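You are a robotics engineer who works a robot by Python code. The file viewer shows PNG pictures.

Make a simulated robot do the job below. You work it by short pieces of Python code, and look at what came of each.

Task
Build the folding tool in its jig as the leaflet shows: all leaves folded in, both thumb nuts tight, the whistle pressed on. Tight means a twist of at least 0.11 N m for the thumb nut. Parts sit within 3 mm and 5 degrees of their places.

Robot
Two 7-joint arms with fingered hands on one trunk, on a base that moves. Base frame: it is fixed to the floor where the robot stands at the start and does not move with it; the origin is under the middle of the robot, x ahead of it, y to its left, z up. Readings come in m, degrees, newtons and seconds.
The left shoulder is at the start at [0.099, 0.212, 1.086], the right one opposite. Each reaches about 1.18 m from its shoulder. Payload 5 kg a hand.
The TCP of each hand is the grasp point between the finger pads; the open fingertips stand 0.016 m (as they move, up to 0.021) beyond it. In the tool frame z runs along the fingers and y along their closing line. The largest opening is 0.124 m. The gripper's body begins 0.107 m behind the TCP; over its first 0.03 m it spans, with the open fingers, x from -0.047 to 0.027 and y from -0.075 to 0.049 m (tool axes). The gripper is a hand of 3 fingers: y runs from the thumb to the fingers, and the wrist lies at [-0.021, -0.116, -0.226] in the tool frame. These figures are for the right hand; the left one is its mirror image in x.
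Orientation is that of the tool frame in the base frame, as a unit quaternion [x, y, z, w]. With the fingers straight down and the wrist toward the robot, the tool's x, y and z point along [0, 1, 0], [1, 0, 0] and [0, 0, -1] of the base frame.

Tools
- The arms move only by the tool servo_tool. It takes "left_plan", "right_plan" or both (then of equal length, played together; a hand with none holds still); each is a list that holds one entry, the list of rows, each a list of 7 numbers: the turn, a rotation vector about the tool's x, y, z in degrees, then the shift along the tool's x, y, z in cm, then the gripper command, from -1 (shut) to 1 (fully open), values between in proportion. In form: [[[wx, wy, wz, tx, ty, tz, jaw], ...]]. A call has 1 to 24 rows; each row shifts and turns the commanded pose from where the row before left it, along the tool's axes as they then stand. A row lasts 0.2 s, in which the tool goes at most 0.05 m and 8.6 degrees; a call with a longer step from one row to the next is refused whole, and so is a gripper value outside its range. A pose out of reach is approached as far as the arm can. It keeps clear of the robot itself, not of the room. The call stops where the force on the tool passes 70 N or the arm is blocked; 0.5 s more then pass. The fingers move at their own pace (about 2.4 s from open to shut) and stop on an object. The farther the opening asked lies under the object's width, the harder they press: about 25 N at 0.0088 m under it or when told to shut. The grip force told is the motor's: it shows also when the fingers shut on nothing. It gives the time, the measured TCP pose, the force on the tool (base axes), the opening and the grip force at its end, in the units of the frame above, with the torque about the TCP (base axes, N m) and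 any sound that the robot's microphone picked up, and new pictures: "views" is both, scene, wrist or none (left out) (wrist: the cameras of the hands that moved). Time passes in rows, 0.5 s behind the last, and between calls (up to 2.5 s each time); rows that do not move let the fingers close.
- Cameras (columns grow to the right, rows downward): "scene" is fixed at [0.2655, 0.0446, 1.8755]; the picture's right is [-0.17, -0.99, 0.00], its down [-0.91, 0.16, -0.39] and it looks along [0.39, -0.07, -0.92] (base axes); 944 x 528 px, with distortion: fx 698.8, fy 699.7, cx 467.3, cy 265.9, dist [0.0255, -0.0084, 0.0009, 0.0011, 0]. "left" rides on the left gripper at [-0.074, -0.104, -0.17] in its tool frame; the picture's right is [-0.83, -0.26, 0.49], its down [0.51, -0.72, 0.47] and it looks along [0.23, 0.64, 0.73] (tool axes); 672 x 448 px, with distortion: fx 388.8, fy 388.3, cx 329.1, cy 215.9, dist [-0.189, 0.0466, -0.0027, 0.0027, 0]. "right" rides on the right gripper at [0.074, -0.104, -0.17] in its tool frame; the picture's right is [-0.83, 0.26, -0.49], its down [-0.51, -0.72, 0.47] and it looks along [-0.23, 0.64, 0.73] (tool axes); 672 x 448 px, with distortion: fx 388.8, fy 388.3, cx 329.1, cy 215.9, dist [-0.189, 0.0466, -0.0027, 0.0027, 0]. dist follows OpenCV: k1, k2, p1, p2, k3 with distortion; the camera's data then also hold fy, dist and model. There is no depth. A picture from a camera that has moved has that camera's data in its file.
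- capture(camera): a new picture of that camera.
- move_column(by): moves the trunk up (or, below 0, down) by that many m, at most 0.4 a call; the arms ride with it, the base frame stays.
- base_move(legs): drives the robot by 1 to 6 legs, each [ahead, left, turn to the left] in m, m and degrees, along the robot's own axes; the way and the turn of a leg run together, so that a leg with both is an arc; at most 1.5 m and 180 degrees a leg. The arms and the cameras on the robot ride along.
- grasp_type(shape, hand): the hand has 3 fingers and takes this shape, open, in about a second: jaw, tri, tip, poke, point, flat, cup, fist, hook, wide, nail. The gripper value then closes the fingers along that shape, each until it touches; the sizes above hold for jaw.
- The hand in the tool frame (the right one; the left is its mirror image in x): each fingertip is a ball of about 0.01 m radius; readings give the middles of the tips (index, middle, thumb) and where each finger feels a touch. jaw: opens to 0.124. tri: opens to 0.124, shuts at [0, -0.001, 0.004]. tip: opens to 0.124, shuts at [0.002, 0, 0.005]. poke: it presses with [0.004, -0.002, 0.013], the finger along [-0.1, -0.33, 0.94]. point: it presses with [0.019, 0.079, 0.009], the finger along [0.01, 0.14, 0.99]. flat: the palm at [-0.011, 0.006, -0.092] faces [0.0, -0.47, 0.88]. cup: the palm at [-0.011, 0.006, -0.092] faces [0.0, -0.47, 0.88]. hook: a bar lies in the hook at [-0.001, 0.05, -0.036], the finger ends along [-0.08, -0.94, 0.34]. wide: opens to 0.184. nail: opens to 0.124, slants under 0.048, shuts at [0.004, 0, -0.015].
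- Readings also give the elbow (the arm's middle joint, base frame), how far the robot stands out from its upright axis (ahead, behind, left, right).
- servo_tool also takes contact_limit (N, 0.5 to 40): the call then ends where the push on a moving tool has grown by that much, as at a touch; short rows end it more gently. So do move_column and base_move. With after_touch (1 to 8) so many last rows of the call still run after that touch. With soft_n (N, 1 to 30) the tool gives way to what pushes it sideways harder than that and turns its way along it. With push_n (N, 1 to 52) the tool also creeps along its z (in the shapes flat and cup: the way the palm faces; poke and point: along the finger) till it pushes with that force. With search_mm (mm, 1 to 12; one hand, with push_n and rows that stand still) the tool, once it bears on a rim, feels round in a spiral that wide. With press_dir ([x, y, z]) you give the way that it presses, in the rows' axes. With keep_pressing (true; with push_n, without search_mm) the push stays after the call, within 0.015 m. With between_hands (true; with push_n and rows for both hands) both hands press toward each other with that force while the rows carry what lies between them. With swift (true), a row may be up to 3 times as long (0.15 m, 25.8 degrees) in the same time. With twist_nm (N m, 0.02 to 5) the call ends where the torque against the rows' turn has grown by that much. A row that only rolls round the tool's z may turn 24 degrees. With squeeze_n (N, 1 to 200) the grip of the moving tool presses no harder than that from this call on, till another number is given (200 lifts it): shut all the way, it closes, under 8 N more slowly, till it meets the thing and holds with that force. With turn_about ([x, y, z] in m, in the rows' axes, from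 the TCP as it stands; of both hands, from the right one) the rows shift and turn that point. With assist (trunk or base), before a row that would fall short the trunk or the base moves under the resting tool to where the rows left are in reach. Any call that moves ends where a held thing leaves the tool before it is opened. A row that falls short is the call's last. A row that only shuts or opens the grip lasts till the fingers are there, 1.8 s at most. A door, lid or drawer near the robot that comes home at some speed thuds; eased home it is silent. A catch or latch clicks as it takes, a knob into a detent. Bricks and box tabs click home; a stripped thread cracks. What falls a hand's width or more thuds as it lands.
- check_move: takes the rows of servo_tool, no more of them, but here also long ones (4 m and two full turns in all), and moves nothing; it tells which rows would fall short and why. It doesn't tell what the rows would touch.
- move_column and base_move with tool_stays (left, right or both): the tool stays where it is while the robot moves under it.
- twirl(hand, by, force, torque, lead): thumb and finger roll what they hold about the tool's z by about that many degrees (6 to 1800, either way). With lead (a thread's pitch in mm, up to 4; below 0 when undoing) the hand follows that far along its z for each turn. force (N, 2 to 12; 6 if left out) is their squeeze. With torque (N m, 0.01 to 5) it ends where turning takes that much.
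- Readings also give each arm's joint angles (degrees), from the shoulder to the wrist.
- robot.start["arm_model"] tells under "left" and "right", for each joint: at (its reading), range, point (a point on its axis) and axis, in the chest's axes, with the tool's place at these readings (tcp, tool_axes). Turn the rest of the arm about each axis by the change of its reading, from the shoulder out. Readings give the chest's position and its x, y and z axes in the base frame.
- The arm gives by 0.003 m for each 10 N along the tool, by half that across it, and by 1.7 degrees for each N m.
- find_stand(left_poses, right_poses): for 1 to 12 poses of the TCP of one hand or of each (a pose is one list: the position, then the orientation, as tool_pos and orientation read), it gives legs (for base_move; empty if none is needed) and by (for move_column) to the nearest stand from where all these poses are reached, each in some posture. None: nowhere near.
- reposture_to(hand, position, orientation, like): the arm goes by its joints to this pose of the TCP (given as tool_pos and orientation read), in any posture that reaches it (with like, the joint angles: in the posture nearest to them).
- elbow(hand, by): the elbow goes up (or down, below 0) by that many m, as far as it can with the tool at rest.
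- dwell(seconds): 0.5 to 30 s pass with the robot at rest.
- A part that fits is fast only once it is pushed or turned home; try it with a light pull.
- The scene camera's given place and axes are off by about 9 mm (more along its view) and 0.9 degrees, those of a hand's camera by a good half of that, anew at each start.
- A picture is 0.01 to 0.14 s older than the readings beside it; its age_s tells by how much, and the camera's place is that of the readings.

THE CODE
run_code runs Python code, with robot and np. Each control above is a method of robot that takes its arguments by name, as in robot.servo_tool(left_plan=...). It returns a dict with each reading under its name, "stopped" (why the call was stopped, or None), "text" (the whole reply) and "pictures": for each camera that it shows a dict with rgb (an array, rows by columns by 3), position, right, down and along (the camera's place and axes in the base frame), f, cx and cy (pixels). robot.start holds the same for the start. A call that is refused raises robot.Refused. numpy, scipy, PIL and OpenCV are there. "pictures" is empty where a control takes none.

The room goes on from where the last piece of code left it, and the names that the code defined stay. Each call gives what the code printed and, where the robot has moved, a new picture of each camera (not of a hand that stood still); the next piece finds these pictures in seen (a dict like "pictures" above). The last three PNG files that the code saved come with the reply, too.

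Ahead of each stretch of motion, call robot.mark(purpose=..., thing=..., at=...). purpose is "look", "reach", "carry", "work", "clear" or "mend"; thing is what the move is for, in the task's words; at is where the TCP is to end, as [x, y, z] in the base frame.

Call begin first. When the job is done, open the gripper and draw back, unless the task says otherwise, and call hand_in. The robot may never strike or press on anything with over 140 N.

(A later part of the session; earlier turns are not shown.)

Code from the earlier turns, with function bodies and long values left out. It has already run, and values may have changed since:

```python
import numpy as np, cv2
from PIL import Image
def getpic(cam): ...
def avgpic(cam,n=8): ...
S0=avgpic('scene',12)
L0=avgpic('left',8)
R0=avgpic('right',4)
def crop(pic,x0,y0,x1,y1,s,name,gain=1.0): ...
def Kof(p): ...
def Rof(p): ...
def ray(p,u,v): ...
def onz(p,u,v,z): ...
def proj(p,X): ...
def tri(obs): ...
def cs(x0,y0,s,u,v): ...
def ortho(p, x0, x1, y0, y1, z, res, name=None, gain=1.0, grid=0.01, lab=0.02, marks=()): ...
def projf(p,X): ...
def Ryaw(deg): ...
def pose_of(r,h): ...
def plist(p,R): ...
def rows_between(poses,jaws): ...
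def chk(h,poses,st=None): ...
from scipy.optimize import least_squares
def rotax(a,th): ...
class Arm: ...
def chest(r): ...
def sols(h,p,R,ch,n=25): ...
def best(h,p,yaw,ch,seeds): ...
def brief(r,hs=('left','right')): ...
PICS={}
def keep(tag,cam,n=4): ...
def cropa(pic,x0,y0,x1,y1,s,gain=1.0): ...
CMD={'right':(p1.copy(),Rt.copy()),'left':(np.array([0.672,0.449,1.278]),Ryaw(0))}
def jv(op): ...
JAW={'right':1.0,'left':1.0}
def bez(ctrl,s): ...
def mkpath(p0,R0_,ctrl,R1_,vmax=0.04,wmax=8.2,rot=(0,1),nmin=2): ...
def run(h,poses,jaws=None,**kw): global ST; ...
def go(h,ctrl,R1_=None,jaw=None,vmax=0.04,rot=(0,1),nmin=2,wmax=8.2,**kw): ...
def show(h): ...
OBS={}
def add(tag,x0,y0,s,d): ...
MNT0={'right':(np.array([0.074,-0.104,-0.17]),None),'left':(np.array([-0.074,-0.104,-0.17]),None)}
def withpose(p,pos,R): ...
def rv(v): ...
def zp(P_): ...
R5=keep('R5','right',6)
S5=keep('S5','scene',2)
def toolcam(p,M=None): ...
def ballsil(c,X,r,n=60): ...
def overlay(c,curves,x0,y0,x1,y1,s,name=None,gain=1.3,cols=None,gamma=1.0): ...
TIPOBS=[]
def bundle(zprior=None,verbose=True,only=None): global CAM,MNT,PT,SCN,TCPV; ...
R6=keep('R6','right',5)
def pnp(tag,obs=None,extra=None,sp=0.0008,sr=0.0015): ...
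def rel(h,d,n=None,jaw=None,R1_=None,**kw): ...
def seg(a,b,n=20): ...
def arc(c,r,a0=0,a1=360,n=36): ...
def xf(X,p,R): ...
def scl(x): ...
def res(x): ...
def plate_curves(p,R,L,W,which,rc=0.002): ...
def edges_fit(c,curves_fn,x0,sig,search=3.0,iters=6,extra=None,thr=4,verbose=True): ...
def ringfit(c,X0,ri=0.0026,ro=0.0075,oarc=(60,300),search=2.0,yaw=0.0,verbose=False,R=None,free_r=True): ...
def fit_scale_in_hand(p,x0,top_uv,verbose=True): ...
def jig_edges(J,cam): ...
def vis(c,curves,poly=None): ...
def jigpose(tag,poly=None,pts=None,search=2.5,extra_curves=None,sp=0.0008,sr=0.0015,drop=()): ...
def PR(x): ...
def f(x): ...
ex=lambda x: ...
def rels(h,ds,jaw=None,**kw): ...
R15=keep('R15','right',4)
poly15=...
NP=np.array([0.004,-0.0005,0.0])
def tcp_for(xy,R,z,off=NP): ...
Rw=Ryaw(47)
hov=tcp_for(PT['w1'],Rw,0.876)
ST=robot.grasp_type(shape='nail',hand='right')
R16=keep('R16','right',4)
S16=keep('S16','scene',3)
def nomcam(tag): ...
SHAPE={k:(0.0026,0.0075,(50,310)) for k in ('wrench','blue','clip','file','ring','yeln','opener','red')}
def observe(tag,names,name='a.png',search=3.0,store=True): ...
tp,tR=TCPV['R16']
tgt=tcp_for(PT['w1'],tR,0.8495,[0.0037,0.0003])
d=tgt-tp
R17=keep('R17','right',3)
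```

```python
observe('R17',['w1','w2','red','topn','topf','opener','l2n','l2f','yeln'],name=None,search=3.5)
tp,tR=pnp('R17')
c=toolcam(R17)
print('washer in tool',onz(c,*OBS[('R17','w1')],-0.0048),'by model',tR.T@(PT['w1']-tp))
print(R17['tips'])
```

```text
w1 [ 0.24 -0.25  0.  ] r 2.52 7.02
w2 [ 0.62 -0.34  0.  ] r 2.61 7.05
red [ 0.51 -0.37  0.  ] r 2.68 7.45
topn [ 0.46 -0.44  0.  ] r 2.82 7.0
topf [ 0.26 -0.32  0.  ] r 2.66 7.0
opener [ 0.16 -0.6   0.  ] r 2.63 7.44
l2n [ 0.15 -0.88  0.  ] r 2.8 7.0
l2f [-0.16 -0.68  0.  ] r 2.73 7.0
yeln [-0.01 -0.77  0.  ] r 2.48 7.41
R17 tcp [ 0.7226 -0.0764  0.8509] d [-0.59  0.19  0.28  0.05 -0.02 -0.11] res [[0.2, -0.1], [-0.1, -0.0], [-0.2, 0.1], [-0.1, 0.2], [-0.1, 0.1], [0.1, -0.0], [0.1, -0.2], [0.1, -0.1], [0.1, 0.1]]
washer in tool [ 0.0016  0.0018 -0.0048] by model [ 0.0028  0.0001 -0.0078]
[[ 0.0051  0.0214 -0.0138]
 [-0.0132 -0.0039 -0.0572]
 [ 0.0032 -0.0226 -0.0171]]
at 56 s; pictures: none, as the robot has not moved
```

```python
TOUCH=[('R17',np.array([0.0103,0.0167,-0.0038]),'w1',-0.0011,0.0005)]
def bundle(zprior=None,verbose=True,only=None):
    global MNT,SCN,CAM,PT,TCPV
    tags=sorted({t for t,k in OBS if PICS[t]['cam']!='scene'}); names=sorted({k for t,k in OBS})
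    X0=[]
    for k in names:
        o=[(CAM.get(t,PICS[t]),*OBS[(t,kk)]) for t,kk in OBS if kk==k]
        X0.append(PT[k] if k in PT else (tri(o)[0] if len(o)>1 else onz(*o[0],0.865)))
    n0=18+6*len(tags)
    def unpack(x):
        M={h:(MNT0[h][0]+x[i:i+3],MNT0[h][1]@rv(x[i+3:i+6])) for h,i in (('right',0),('left',6))}
        S=(S0['position']+x[12:15],Rof(S0)@rv(x[15:18]))
        C={};T={}
        for i,t in enumerate(tags):
            d=x[18+6*i:24+6*i];p=PICS[t];tp=p['tp']+d[:3];tR=rv(d[3:])@p['tR'];m=M[p['cam']]
            C[t]=withpose(p,tp+tR@m[0],tR@m[1]);T[t]=(tp,tR)
        for t in byt:
            if PICS[t]['cam']=='scene': C[t]=withpose(PICS[t],*S)
        return M,S,C,T,dict(zip(names,x[n0:].reshape(-1,3)))
    byt={}
    for t,k in OBS: byt.setdefault(t,[]).append(k)
    def res(x):
        M,S,C,T,P_=unpack(x);r=[]
        for t,ks in byt.items():
            r.append(((projf(C[t],np.array([P_[k] for k in ks]))-np.array([OBS[(t,k)] for k in ks]))/(0.2 if t[0]=='S' else 0.3)).ravel())
        for t,X,uv in TIPOBS: r.append((projf(toolcam(PICS[t],M[PICS[t]['cam']]),X)[0]-uv)/1.3)
        for t,X,k,dz,sg in TOUCH: r.append([((T[t][0]+T[t][1]@X)[2]-P_[k][2]-dz)/sg])
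        r+=[x[0:3]/0.003,x[3:6]/0.005,x[6:9]/0.003,x[9:12]/0.005,x[12:15]/0.02,x[15:18]/0.01]
        for i in range(len(tags)): r+=[x[18+6*i:21+6*i]/0.0008,x[21+6*i:24+6*i]/0.002]
        if zprior: r.append(np.array(zprior(P_)))
        return np.concatenate(r)
    s=least_squares(res,np.r_[np.zeros(n0),np.ravel(X0)],loss='soft_l1',f_scale=2.0,x_scale=0.001,max_nfev=15)
    MNT,SCN,C,T,P_=unpack(s.x);CAM.update(C);TCPV.update(T);PT.update(P_)
    for t in PICS:
        if PICS[t]['cam']=='scene': CAM[t]=withpose(PICS[t],*SCN)
    if verbose:
        print('cost',s.cost,'mounts',s.x[:18].reshape(3,6)*[1000,1000,1000,57.3,57.3,57.3])
        for i,t in enumerate(tags): print(t,np.round(s.x[18+6*i:24+6*i]*[1000,1000,1000,57.3,57.3,57.3],2),TCPV[t][0])
        for k in names:
            if only is None or k in only: print(k,PT[k],'max res',max(np.abs(projf(CAM[t],PT[k])[0]-OBS[(t,k)]).max() for t,kk in OBS if kk==k).round(1))
        print([np.round(projf(toolcam(PICS[t]),X)[0]-uv,1).tolist() for t,X,uv in TIPOBS])
        print('touch mm',[round(((TCPV[t][0]+TCPV[t][1]@X)[2]-PT[k][2]-dz)*1000,2) for t,X,k,dz,sg in TOUCH])
bundle(zp,only=['w1','w2','w3','w4','red','topn','topf','opener','l2n','l2f','yeln','ring','stud','mFR','oNL','postn'])
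c=toolcam(R17);tp,tR=TCPV['R17']
print('washer in tool',onz(c,*OBS[('R17','w1')],-0.0048),'by model',tR.T@(PT['w1']-tp))
overlay(c,[ballsil(c,R17['tips'][0],0.0095),ballsil(c,R17['tips'][2],0.011),seg([0.0103,0.0167,-0.0038],[0.0003,0.0167,-0.0038],5),seg([0.0045,0.016,-0.0048],[0.0035,-0.016,-0.0048],17)],290,220,390,360,9,'a.png',gain=1.6);
```

```text
cost 478.533671879861 mounts [[-0.9624  5.7185  1.9674  0.0916  0.1658 -0.04  ]
 [-2.6974 -2.3237  1.2215 -0.0194  0.1085 -0.0192]
 [-3.4327 -5.6263 14.1725  0.2283  0.2661  0.1153]]
L0 [-1.64 -1.99 -0.93 -0.05  0.03 -0.02] [0.7861 0.3375 1.1785]
R16 [-0.96  2.14  0.48  0.01 -0.   -0.01] [ 0.7233 -0.0758  0.8778]
R17 [-1.18  1.98  0.8   0.01 -0.   -0.04] [ 0.722  -0.0746  0.8514]
R2 [ 1.92 -1.62 -0.01 -0.04 -0.04 -0.03] [ 0.6119 -0.2686  1.1939]
R3 [ 1.67 -0.23 -1.55 -0.05 -0.02  0.14] [0.5816 0.0492 1.0186]
R4 [-0.88  0.2  -0.53  0.01 -0.   -0.  ] [0.6896 0.1947 0.8854]
R5 [ 0.07 -0.68 -0.52  0.    0.   -0.  ] [0.6894 0.1835 0.9064]
R6 [-0.7  -0.43 -0.08 -0.01 -0.   -0.02] [0.691  0.1793 0.8853]
R7 [ 1.28  0.03  0.39  0.01 -0.   -0.02] [0.6918 0.1818 0.8754]
R8 [-0.18 -1.06 -0.33  0.   -0.01 -0.01] [0.6913 0.1813 0.8994]
R9 [ 0.07 -1.26 -1.17 -0.02  0.01 -0.01] [0.6427 0.1453 0.9041]
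l2f [0.7288 0.0702 0.8658] max res 3.6
l2n [0.64   0.0703 0.866 ] max res 0.3
mFR [ 0.7481 -0.1742  0.856 ] max res 3.2
oNL [0.5111 0.1687 0.8771] max res 0.5
opener [0.6688 0.0334 0.8673] max res 3.5
postn [0.64   0.1813 0.8945] max res 0.6
red [ 0.6684 -0.0411  0.8678] max res 3.7
ring [0.6591 0.143  0.8655] max res 1.8
stud [ 0.7018 -0.0036  0.8736] max res 3.9
topf [ 0.729  -0.0039  0.8682] max res 3.6
topn [ 0.6399 -0.0037  0.8683] max res 3.5
w1 [ 0.7201 -0.072   0.8576] max res 3.6
w2 [ 0.6514 -0.1028  0.8577] max res 3.4
w3 [ 0.7109 -0.1527  0.8655] max res 3.8
w4 [ 0.6558 -0.1528  0.8655] max res 3.9
yeln [0.6687 0.1071 0.8676] max res 2.3
[[2.4, -1.0], [-1.2, 1.6], [2.0, 0.5], [2.1, -0.2], [0.8, -0.6], [3.0, -0.5], [1.3, -0.0]]
touch mm [np.float64(-1.27)]
washer in tool [ 0.0025  0.0015 -0.0048] by model [ 0.0032  0.0006 -0.0062]
at 56 s; pictures: a.png
```

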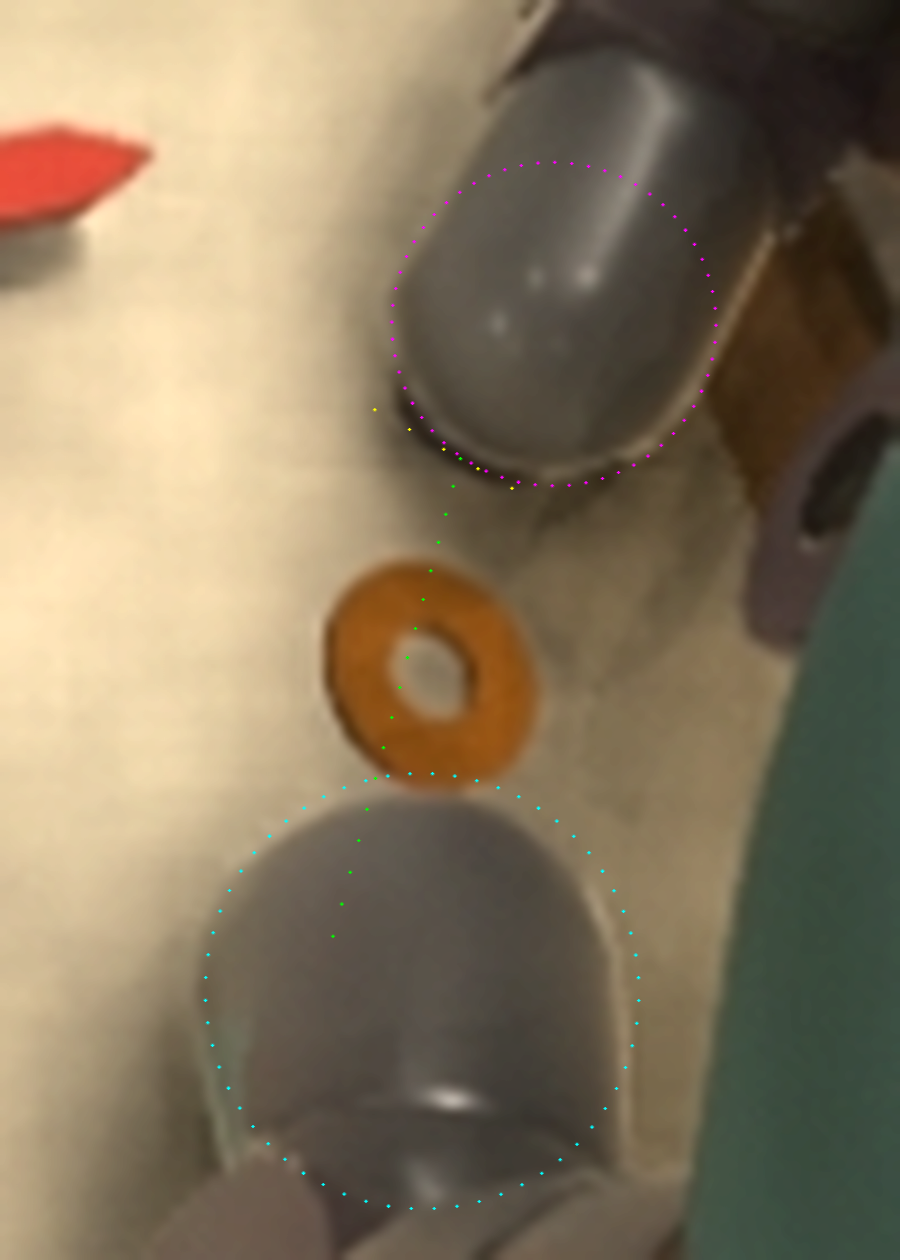

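```python
import inspect
_ls=least_squares
def gn(res,x0,iters=8,c=2.5,eps=1e-6):
    x=np.array(x0,float)
    for it in range(iters):
        r=res(x);J=np.empty((len(r),len(x)))
        for j in range(len(x)):
            y=x.copy();y[j]+=eps;J[:,j]=(res(y)-r)/eps
        w=np.ones(len(r)) if it<2 else 1/np.sqrt(np.sqrt(1+(r/c)**2))
        dx=np.linalg.lstsq(J*w[:,None],-r*w,rcond=None)[0];x+=dx
        if it>2 and np.abs(dx).max()<3e-6: break
    class S: pass
    s=S();s.x=x;s.fun=res(x);s.cost=0.5*np.sum(s.fun**2);s.cov=np.linalg.inv((J*w[:,None]).T@(J*w[:,None]));return s
def bundle2(**kw):
    global least_squares
    least_squares=lambda res,x0,**k: gn(res,x0)
    try: bundle(zp,**kw)
    finally: least_squares=_ls
bundle2(only=['w1','w2','w3','w4','red','topn','topf','opener','l2n','l2f','yeln','ring','stud','mFR','oNL','postn'])
c=toolcam(R17);tp,tR=TCPV['R17']
print('washer in tool',onz(c,*OBS[('R17','w1')],-0.0048),'by model',tR.T@(PT['w1']-tp))
```

```text
cost 82.70604664859353 mounts [[-0.7488  4.6194  0.8772  0.1746  0.3099 -0.0921]
 [-1.7784 -2.2426  3.5264  0.0533  0.3248  0.059 ]
 [-4.6775 -0.4635 33.3607  0.0188  0.6295  0.083 ]]
L0 [-0.15 -0.12 -0.23 -0.02  0.   -0.03] [0.7875 0.3394 1.1792]
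R16 [-0.25  0.23  0.14  0.04 -0.04 -0.03] [ 0.724  -0.0777  0.8774]
R17 [-0.45  0.08  0.14  0.04 -0.02 -0.11] [ 0.7228 -0.0765  0.8507]
R2 [ 0.15 -0.28  0.76 -0.01 -0.06  0.07] [ 0.6101 -0.2673  1.1947]
R3 [ 0.35  0.16  0.15  0.01 -0.01  0.14] [0.5802 0.0496 1.0202]
R4 [-0.54  0.84 -0.58  0.03  0.03  0.03] [0.69   0.1953 0.8853]
R5 [ 0.34 -0.3  -0.21 -0.02  0.02  0.03] [0.6896 0.1839 0.9067]
R6 [-0.43 -0.14  0.15 -0.09 -0.04 -0.02] [0.6913 0.1796 0.8855]
R7 [ 0.87  0.08  0.06 -0.   -0.02 -0.03] [0.6914 0.1819 0.8751]
R8 [ 0.13 -0.65 -0.13 -0.03 -0.03 -0.  ] [0.6916 0.1818 0.8996]
R9 [ 0.05  0.12 -0.27  0.02  0.09 -0.01] [0.6426 0.1467 0.905 ]
l2f [0.7307 0.0696 0.865 ] max res 0.3
l2n [0.6407 0.0698 0.865 ] max res 0.1
mFR [ 0.7506 -0.1771  0.8555] max res 0.3
oNL [0.51   0.1698 0.8754] max res 0.3
opener [0.6699 0.0323 0.8664] max res 0.2
postn [0.641  0.1828 0.8928] max res 0.3
red [ 0.6695 -0.043   0.8669] max res 0.2
ring [0.6602 0.1436 0.8642] max res 0.4
stud [ 0.7034 -0.0052  0.8728] max res 0.4
topf [ 0.7309 -0.0054  0.8674] max res 0.2
topn [ 0.6406 -0.0053  0.8675] max res 0.3
w1 [ 0.7222 -0.0742  0.8561] max res 0.1
w2 [ 0.6524 -0.1053  0.8561] max res 0.3
w3 [ 0.7131 -0.1557  0.8645] max res 0.1
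w4 [ 0.6573 -0.1557  0.8645] max res 0.1
yeln [0.67   0.1071 0.8665] max res 0.4
[[1.0, -1.0], [-2.5, 0.8], [0.8, 0.5], [0.7, -0.2], [-0.4, -0.2], [1.6, -0.2], [0.1, -0.2]]
touch mm [np.float64(-0.36)]
washer in tool [ 0.0017  0.0017 -0.0048] by model [ 0.002   0.0014 -0.0053]
at 56 s; pictures: none, as the robot has not moved
```

```python
def sync(h,tag=None):
    p,R=pose_of(ST,h)
    if tag is not None: p=TCPV[tag][0]
    CMD[h]=(p.copy(),CMD[h][1])
sync('right','R17')
d=tR@np.array([-0.0015,0.001,0])
rels('right',[d,d],jv(0.024),push_n=3)
show('right')
rels('right',[[0,0,0]]*2,-1,squeeze_n=5,push_n=3)
show('right')
R18=keep('R18','right',3)
crop(R18,250,200,420,400,6,'a.png',1.5)
```

```text
t 57.1 right [ 0.7239 -0.076   0.8498] -cmd mm [-0.6  0.8 -0.9] ypr [47.08 -0.26 -0.02] F [-0.2, 0.1, 2.6] T [0.02, 0.0, 0.04] open 0.0241 grip 0.0
   q [105.2, 48.1, -79.4, 88.9, 85.0, -51.4, -9.1] elbow [0.3002, -0.4351, 1.0928] tips [[0.0056, 0.0211, -0.0135], [-0.0132, -0.0039, -0.0572], [0.0032, -0.0226, -0.0171]]
    ['right_touch: [[0.0098, 0.0157, -0.0057], -, -]', "right joints allow a turn about the tool's z of: [180.0, -150.0]"]
t 59.6 right [ 0.7249 -0.0765  0.85  ] -cmd mm [ 0.4  0.3 -0.7] ypr [47.08 -0.26 -0.02] F [0.3, 0.9, 2.8] T [0.04, 0.03, 0.0] open 0.0001 grip 4.8
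   q [105.1, 48.2, -79.4, 89.0, 84.9, -51.4, -9.0] elbow [0.2997, -0.435, 1.0919] tips [[0.0078, 0.0061, -0.0155], [-0.0128, -0.0044, -0.0682], [0.003, -0.0098, -0.0181]]
    ['left_mean force: [-0.02, 0.22, -0.06]', 'right_mean force: [0.14, 0.49, 2.25]', "right joints allow a turn about the tool's z of: [180.0, -150.0]"]
at 60 s; pictures: scene, right, a.png
```

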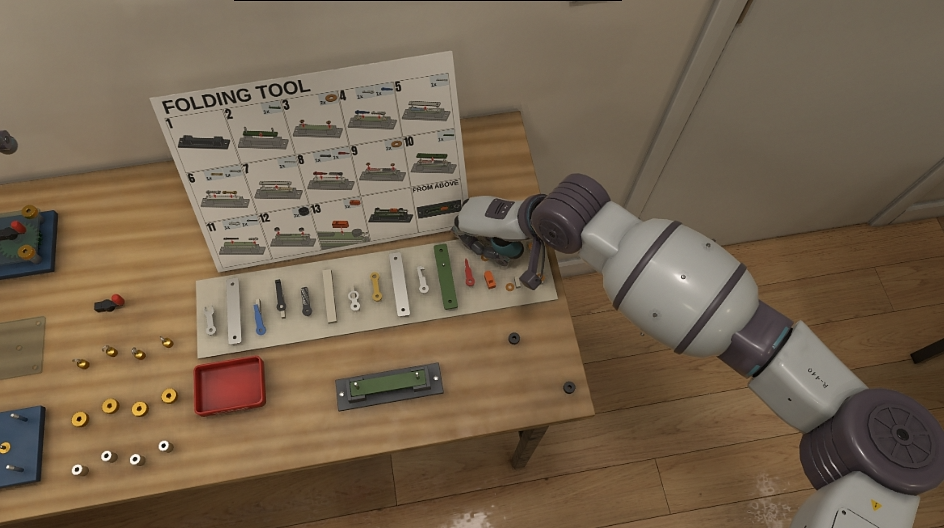

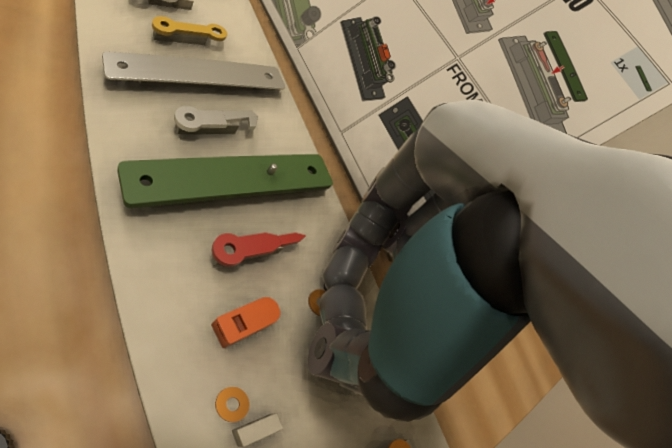

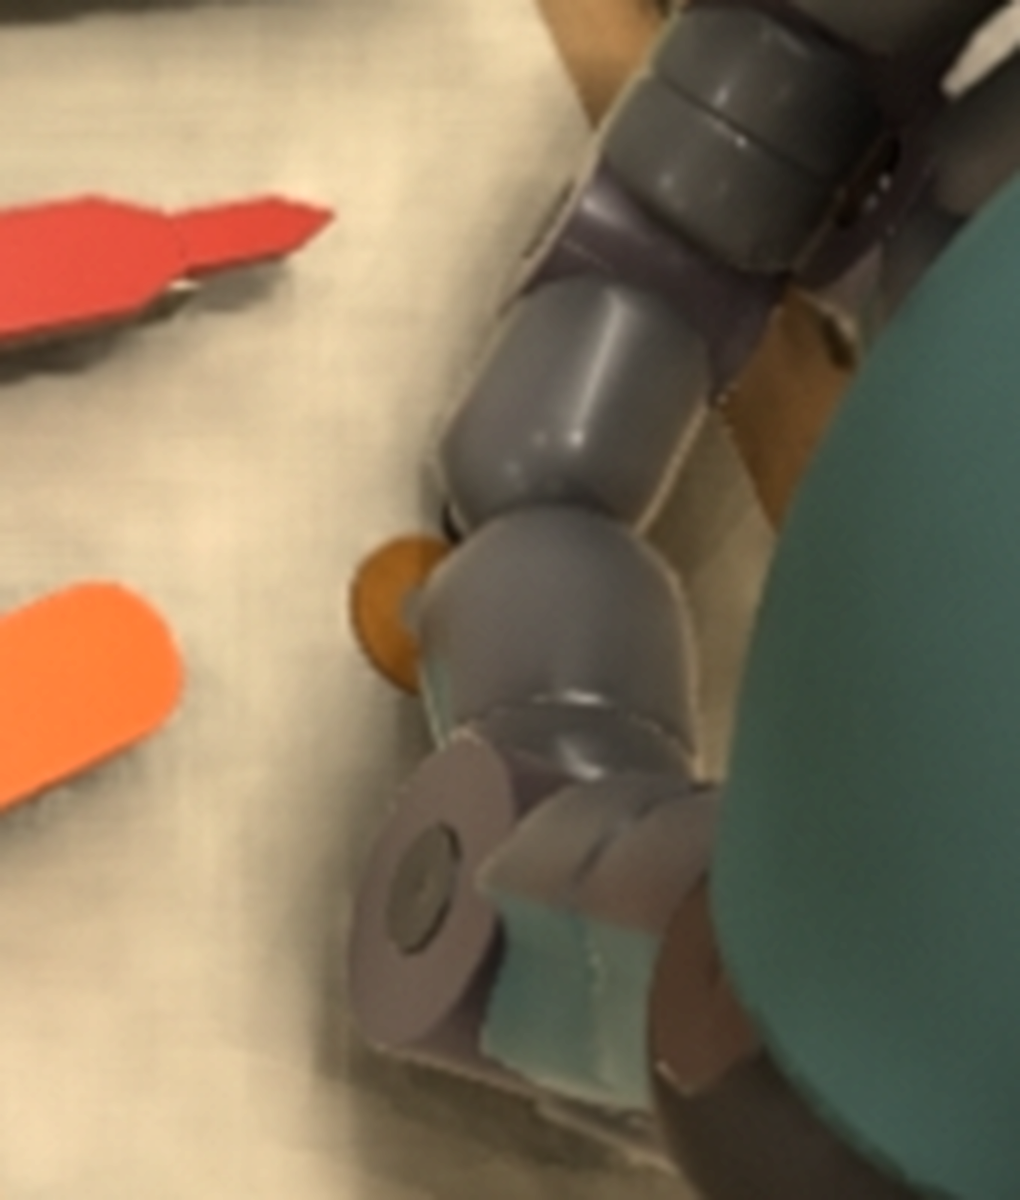

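```python
sync('right')
robot.mark(purpose='carry',thing='washer',at=[0.5247,0.0632,0.90])
rels('right',[[0,0,0.002],[0,0,0.007],[0,0,0.013],[0,0,0.016]])
show('right')
R19=keep('R19','right',3)
Image.fromarray(np.hstack([cropa(R18,285,255,365,345,10,1.8),cropa(R19,285,255,365,345,10,1.8)])).save('a.png')
```

```text
t 60.8 right [ 0.7245 -0.0759  0.8634] -cmd mm [-0.4  0.6 -2.6] ypr [47.08 -0.26 -0.02] F [0.6, 0.5, 0.6] T [0.03, 0.0, -0.01] open 0.0001 grip 5.4
   q [105.8, 48.3, -78.8, 89.5, 85.0, -52.6, -8.5] elbow [0.3005, -0.4359, 1.0991] tips [[0.0078, 0.0061, -0.0155], [-0.013, -0.0031, -0.0689], [0.0021, -0.0097, -0.017]]
    ["right joints allow a turn about the tool's z of: [180.0, -150.0]"]
at 61 s; pictures: scene, right, a.png
```

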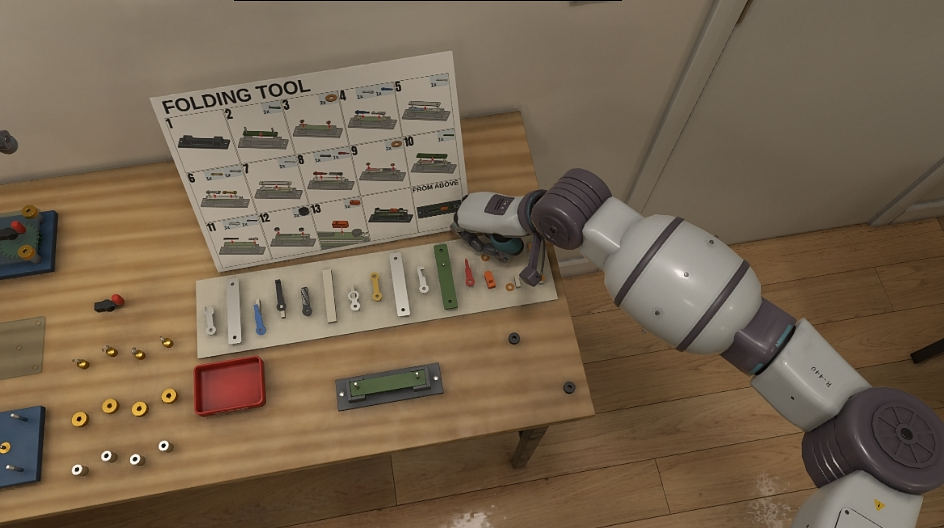

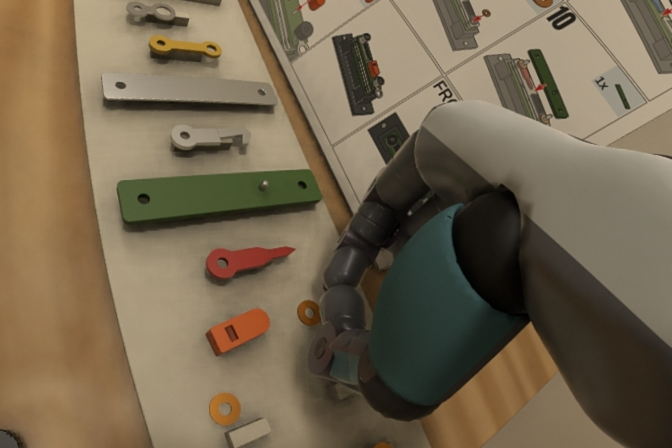

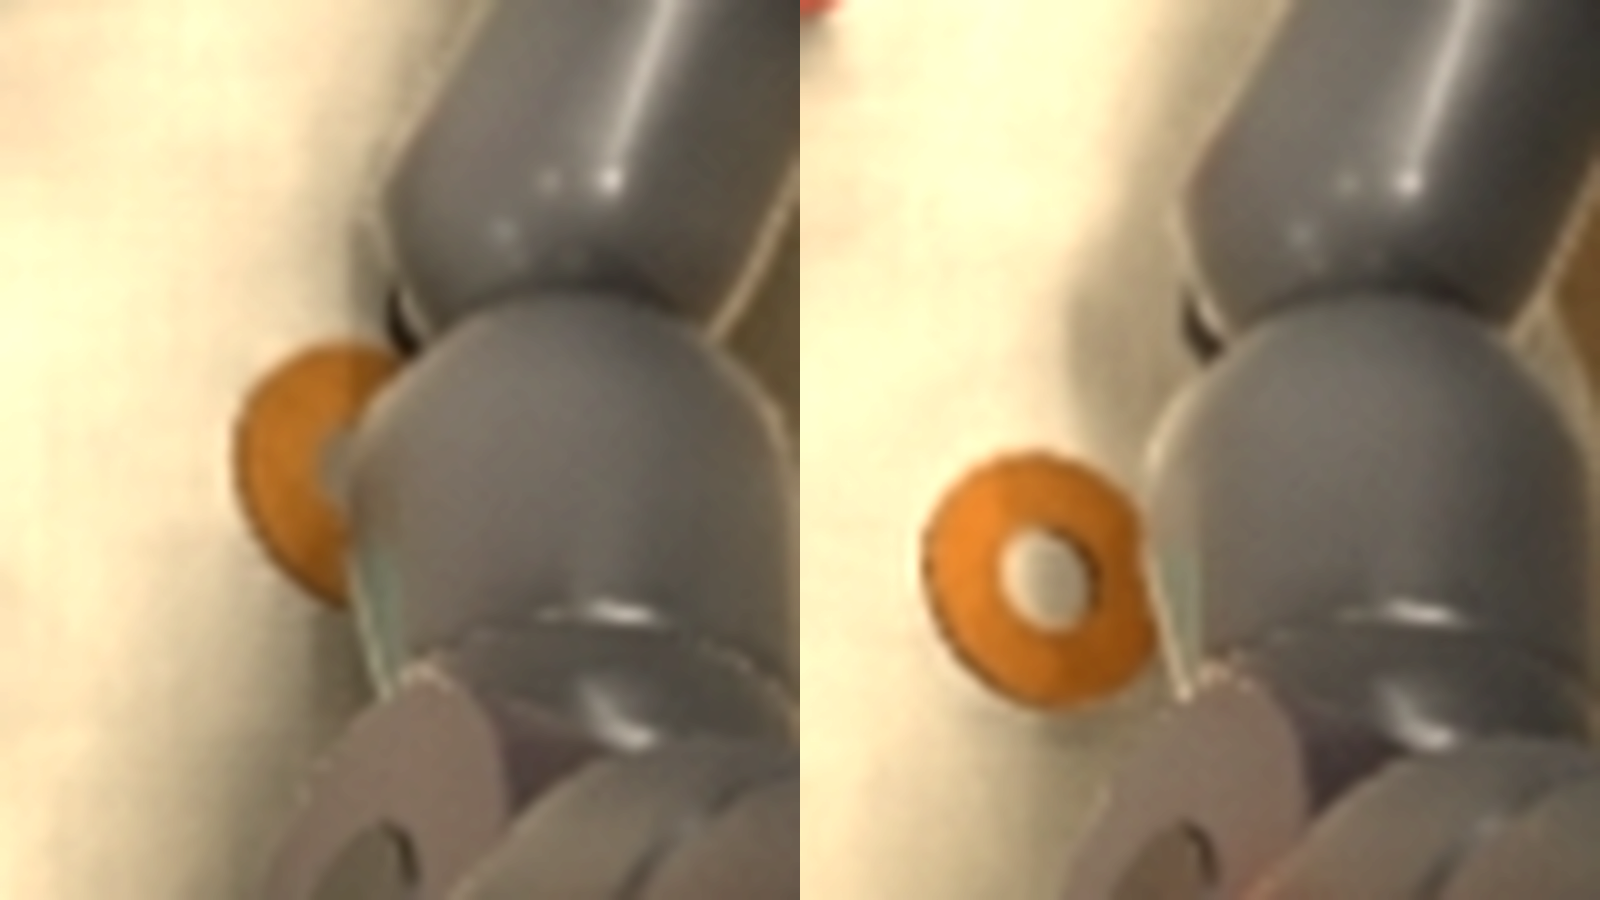

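```python
for t in ('R18','R19'):
    observe(t,['w2','red','topn','topf','opener','l2n','yeln'],name=None,search=3.5);pnp(t)
c=CAM['R19'];X0=onz(c,*cs(285,255,10,1045-800,578),PT['w1'][2])
X,a,b,cv=ringfit(c,X0,0.0026,0.007,(0,360));print('washer now',X);W1=X.copy()
for t in ('R17','R18'):
    tp,tR=TCPV[t];print(t,'new place in tool',tR.T@(X-tp),'old',tR.T@(PT['w1']-tp))
c=toolcam(R18)
print('nail corner',[onz(c,*cs(285,255,10,u,v),-0.0045) for u,v in ((385,300),(392,335),(412,358))])
c=toolcam(R5)
print('nail edge R5',[onz(c,*cs(150,100,3.5,u,v),-0.0045) for u,v in ((654,548),(662,570),(685,584),(705,589))],R5['tips'][0])
Image.fromarray(np.hstack([cropa(R5,325,235,375,280,14,2.2),cropa(R17,325,235,375,280,14,2.2)])).save('a.png')
Image.fromarray(np.hstack([cropa(R6,290,315,345,385,12,2.0),cropa(R15,290,310,345,380,12,2.0)])).save('b.png')
Image.fromarray(np.hstack([cropa(R0,255,370,365,448,8,2.0),cropa(L0,295,360,405,438,8,2.0)])).save('c.png')
```

```text
w2 [1.09 0.15 0.  ] r 2.62 7.14
red [1.06 0.41 0.  ] r 2.71 7.54
topn [0.94 0.5  0.  ] r 2.83 7.0
topf [1.2 0.7 0. ] r 2.67 7.0
opener [0.9  0.63 0.  ] r 2.66 7.51
l2n [0.74 0.57 0.  ] r 2.82 7.0
yeln [0.79 0.91 0.  ] r 2.54 7.53
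R18 tcp [ 0.724  -0.0768  0.8495] d [-0.87 -0.28 -0.52  0.02  0.01 -0.08] res [[-0.1, -0.0], [-0.0, 0.0], [-0.1, 0.0], [0.0, 0.1], [0.1, -0.0], [0.0, -0.2], [0.1, 0.1]]
w2 [ 0.95 -0.39  0.  ] r 2.6 7.1
red [ 0.96 -0.38  0.  ] r 2.64 7.47
topn [ 0.88 -0.38  0.  ] r 2.83 7.0
topf [ 0.78 -0.25  0.  ] r 2.68 7.0
opener [ 0.81 -0.32  0.  ] r 2.64 7.51
l2n [ 0.79 -0.44  0.  ] r 2.79 7.0
yeln [ 0.74 -0.26  0.  ] r 2.55 7.49
R19 tcp [ 0.7236 -0.0756  0.8634] d [-0.91  0.32 -0.03  0.   -0.   -0.05] res [[-0.0, -0.0], [-0.2, -0.0], [-0.1, -0.0], [0.1, 0.1], [0.0, 0.0], [-0.0, -0.1], [0.1, 0.1]]
washer now [ 0.7109 -0.0759  0.8561]
R17 new place in tool [ 0.0091 -0.0076 -0.0054] old [ 0.002   0.0014 -0.0053]
R18 new place in tool [ 0.0102 -0.0083 -0.0066] old [ 0.0031  0.0007 -0.0066]
nail corner [array([ 0.0108,  0.0032, -0.0045]), array([ 0.0099,  0.0015, -0.0045]), array([ 0.0084,  0.0009, -0.0045])]
nail edge R5 [array([ 0.0085,  0.0235, -0.0045]), array([ 0.0061,  0.0206, -0.0045]), array([ 0.0017,  0.0204, -0.0045]), array([-0.0019,  0.0216, -0.0045])] [ 0.0045  0.0259 -0.0155]
at 61 s; pictures: a.png, b.png, c.png
```

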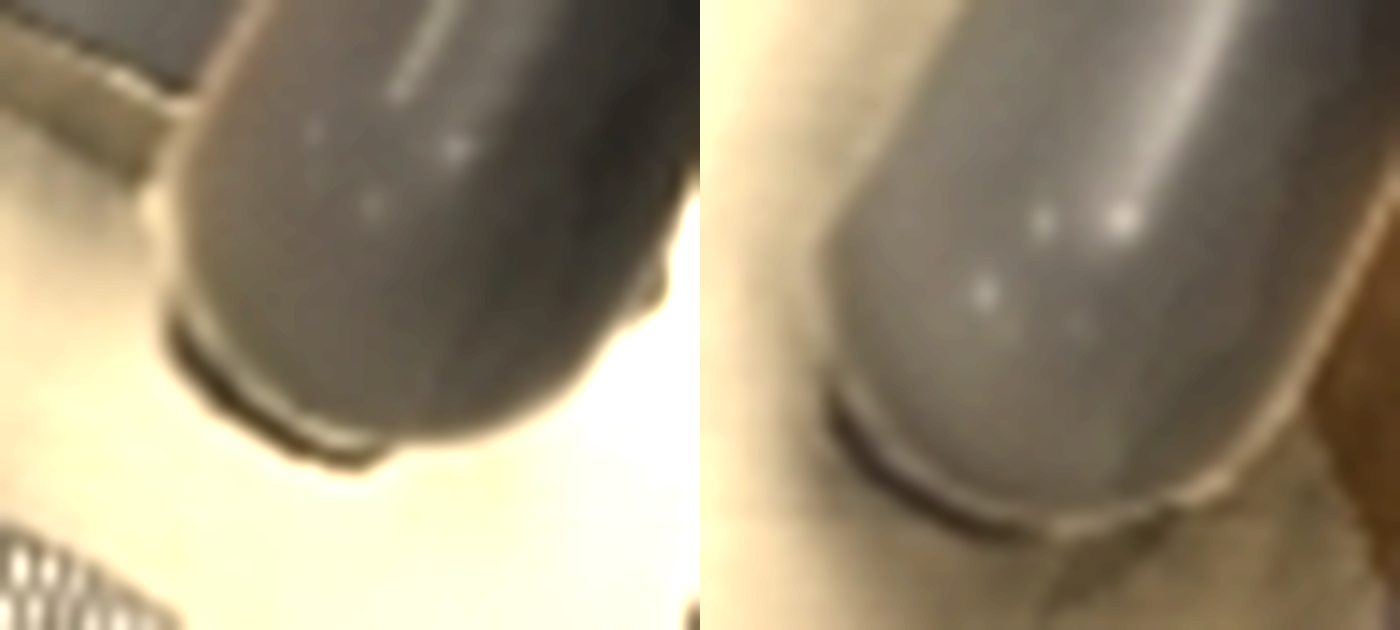

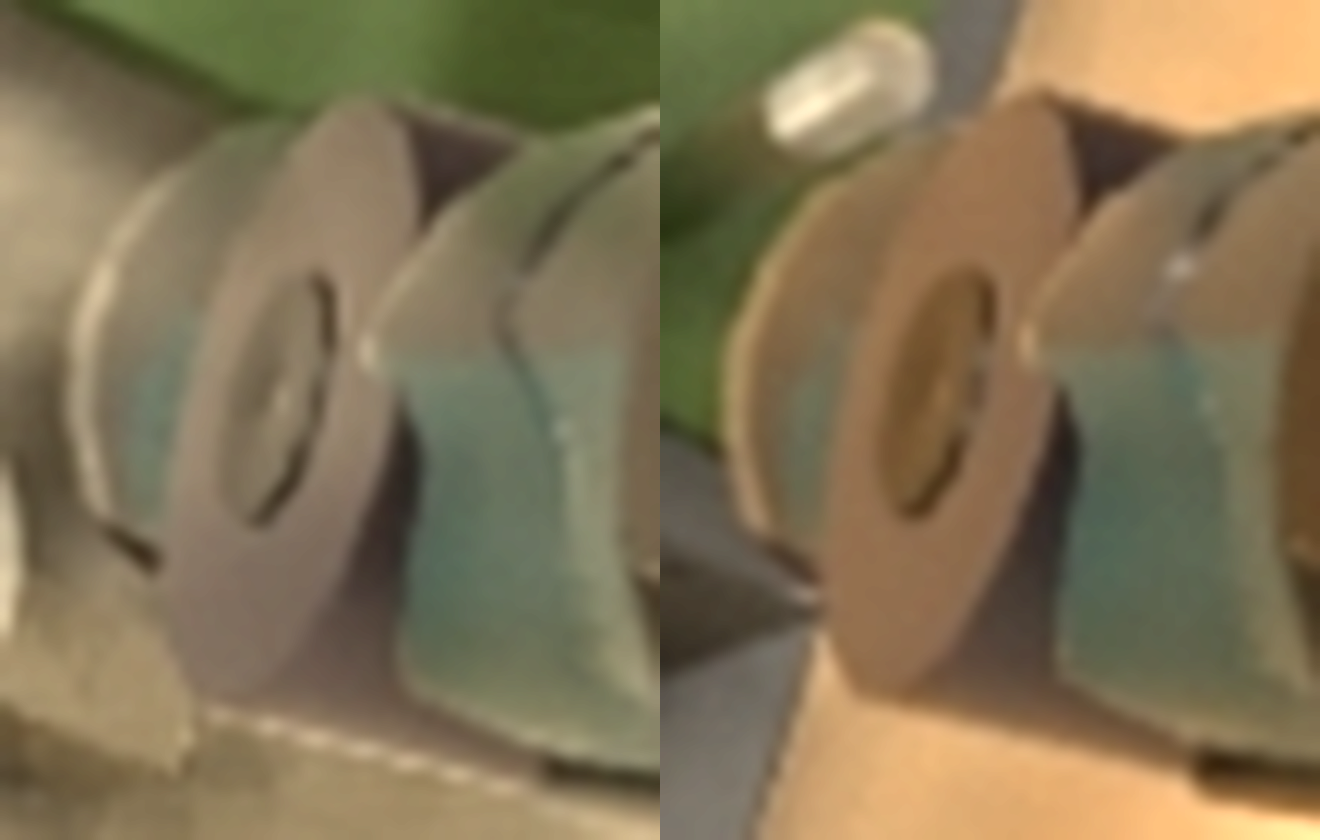

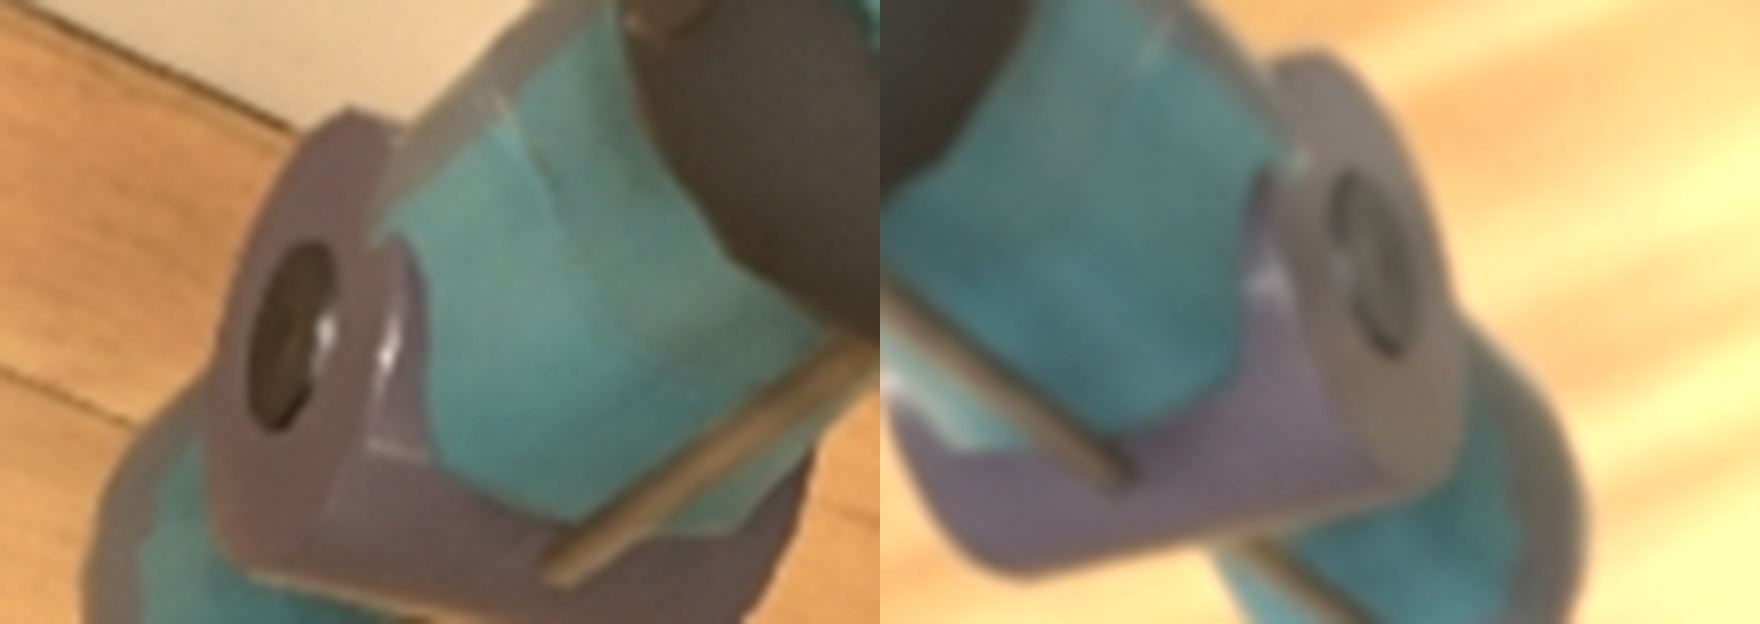

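```python
c=toolcam(R19)
def circ3(cen,n,r,a0=0,a1=360,N=40):
    n=np.array(n,float);n/=np.linalg.norm(n);a=np.cross(n,[0,0,1.]);a/=np.linalg.norm(a);b=np.cross(n,a)
    th=np.radians(np.linspace(a0,a1,N,endpoint=False));return np.array(cen)+r*(np.outer(np.cos(th),a)+np.outer(np.sin(th),b))
crop(R19,295,305,385,400,11,'a.png',2.0)
crop(R19,315,195,405,290,11,'b.png',2.4)
# image directions of the tool axes at the thumb hinge and the index hinge
for X in ([0.003,-0.033,-0.03],[0.005,0.026,-0.026]):
    X=np.array(X);u0=projf(c,X)[0]
    print(u0,[np.round(projf(c,X+0.001*np.eye(3)[i])[0]-u0,2) for i in range(3)])
```

```text
[344.8625 342.9459] [array([-1.94, -0.97]), array([ 0.56, -2.11]), array([-1.25,  0.52])]
[364.5108 239.2041] [array([-1.56, -0.95]), array([ 0.39, -1.46]), array([-1.08,  0.83])]
at 61 s; pictures: a.png, b.png
```

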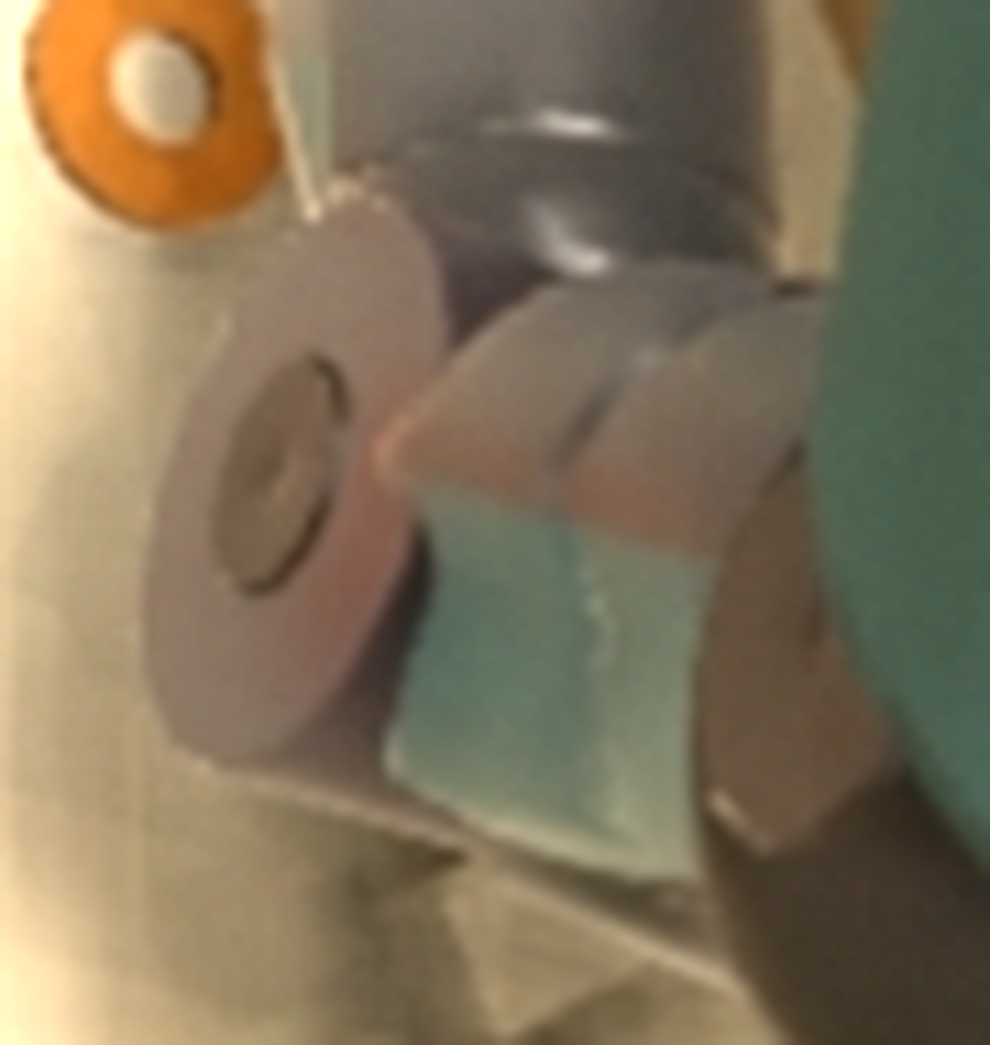

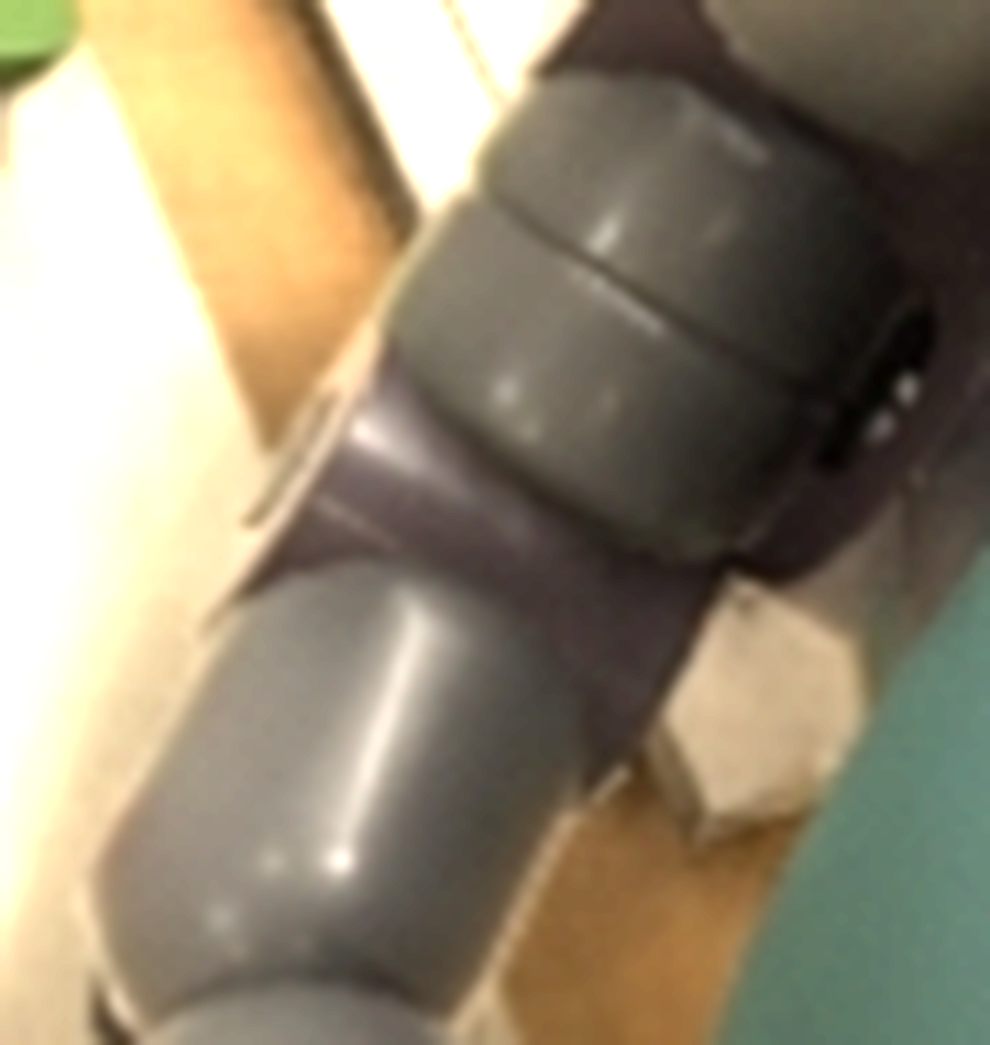

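```python
def fit_disc(c,pts,cen0,r0=0.012):
    U=np.array(pts)
    def res(x):
        n=np.array([1,x[3],x[4]]);cur=projf(c,circ3(x[:3],n,x[5],N=720))
        d=np.linalg.norm(cur[None]-U[:,None],axis=2).min(1)
        return np.r_[d,(x[0]-cen0[0])/0.0005]
    best_=None
    for ny,nz in ((0,0),(0.2,0.2),(-0.2,-0.2),(0.2,-0.2),(-0.2,0.2)):
        s=_ls(res,[*cen0,ny,nz,r0],x_scale=[0.001]*3+[0.1,0.1,0.001],diff_step=None,method='trf')
        print(np.round(s.cost,2),s.x)
pts=[cs(295,305,11,*q) for q in [(350,195),(410,215),(443,290),(440,380),(405,560),(360,655),(300,735),(235,768),(175,745),(143,640),(150,540),(180,420),(225,335),(290,240)]]
e=cv2.fitEllipse(np.float32(pts));print(e)
# circle normal from the ellipse, in tool axes
def disc_normals(c,pts):
    D=np.array([Rof(c).T@ray(c,u,v)[1] for u,v in pts]);x,y=D[:,0]/D[:,2],D[:,1]/D[:,2]
    A=np.stack([x*x,x*y,y*y,x,y,np.ones_like(x)],1);a=np.linalg.svd(A)[2][-1]
    Q=np.array([[a[0],a[1]/2,a[3]/2],[a[1]/2,a[2],a[4]/2],[a[3]/2,a[4]/2,a[5]]])
    w,V=np.linalg.eigh(Q)
    if (w>0).sum()==1: w,V=np.linalg.eigh(-Q)
    l3,l2,l1=w;g=np.sqrt((l1-l2)/(l1-l3));h=np.sqrt((l2-l3)/(l1-l3))
    return [Rof(c)@(s*g*V[:,2]+h*V[:,0]) for s in (1,-1)]
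print([n*np.sign(n[0]) for n in disc_normals(c,pts)])
# the index hinge face is seen edge-on
d1=ray(c,*cs(315,195,11,205,630))[1];d2=ray(c,*cs(315,195,11,380,335))[1];n=np.cross(d1,d2);print('index',n/np.linalg.norm(n)*np.sign(n[0]))
```

```text
((321.3417663574219, 348.6733093261719), (23.17197608947754, 54.34616470336914), 17.438613891601562)
[array([0.6701, 0.1686, 0.7228]), array([ 0.9895, -0.1442, -0.0074])]
index [0.9574 0.1779 0.2274]
at 61 s; pictures: none, as the robot has not moved
```

```python
def intool(tag,X): tp,tR=TCPV[tag];return tR.T@(np.array(X)-tp)
Image.fromarray(np.hstack([cropa(S5,325,250,375,290,18,1.8),cropa(R5,285,345,345,405,12,1.8)])).save('a.png')
Image.fromarray(np.hstack([cropa(S5,262,262,322,302,15,2.2),cropa(R5,330,190,390,250,10,2.2)])).save('b.png')
```

```text
at 61 s; pictures: a.png, b.png
```

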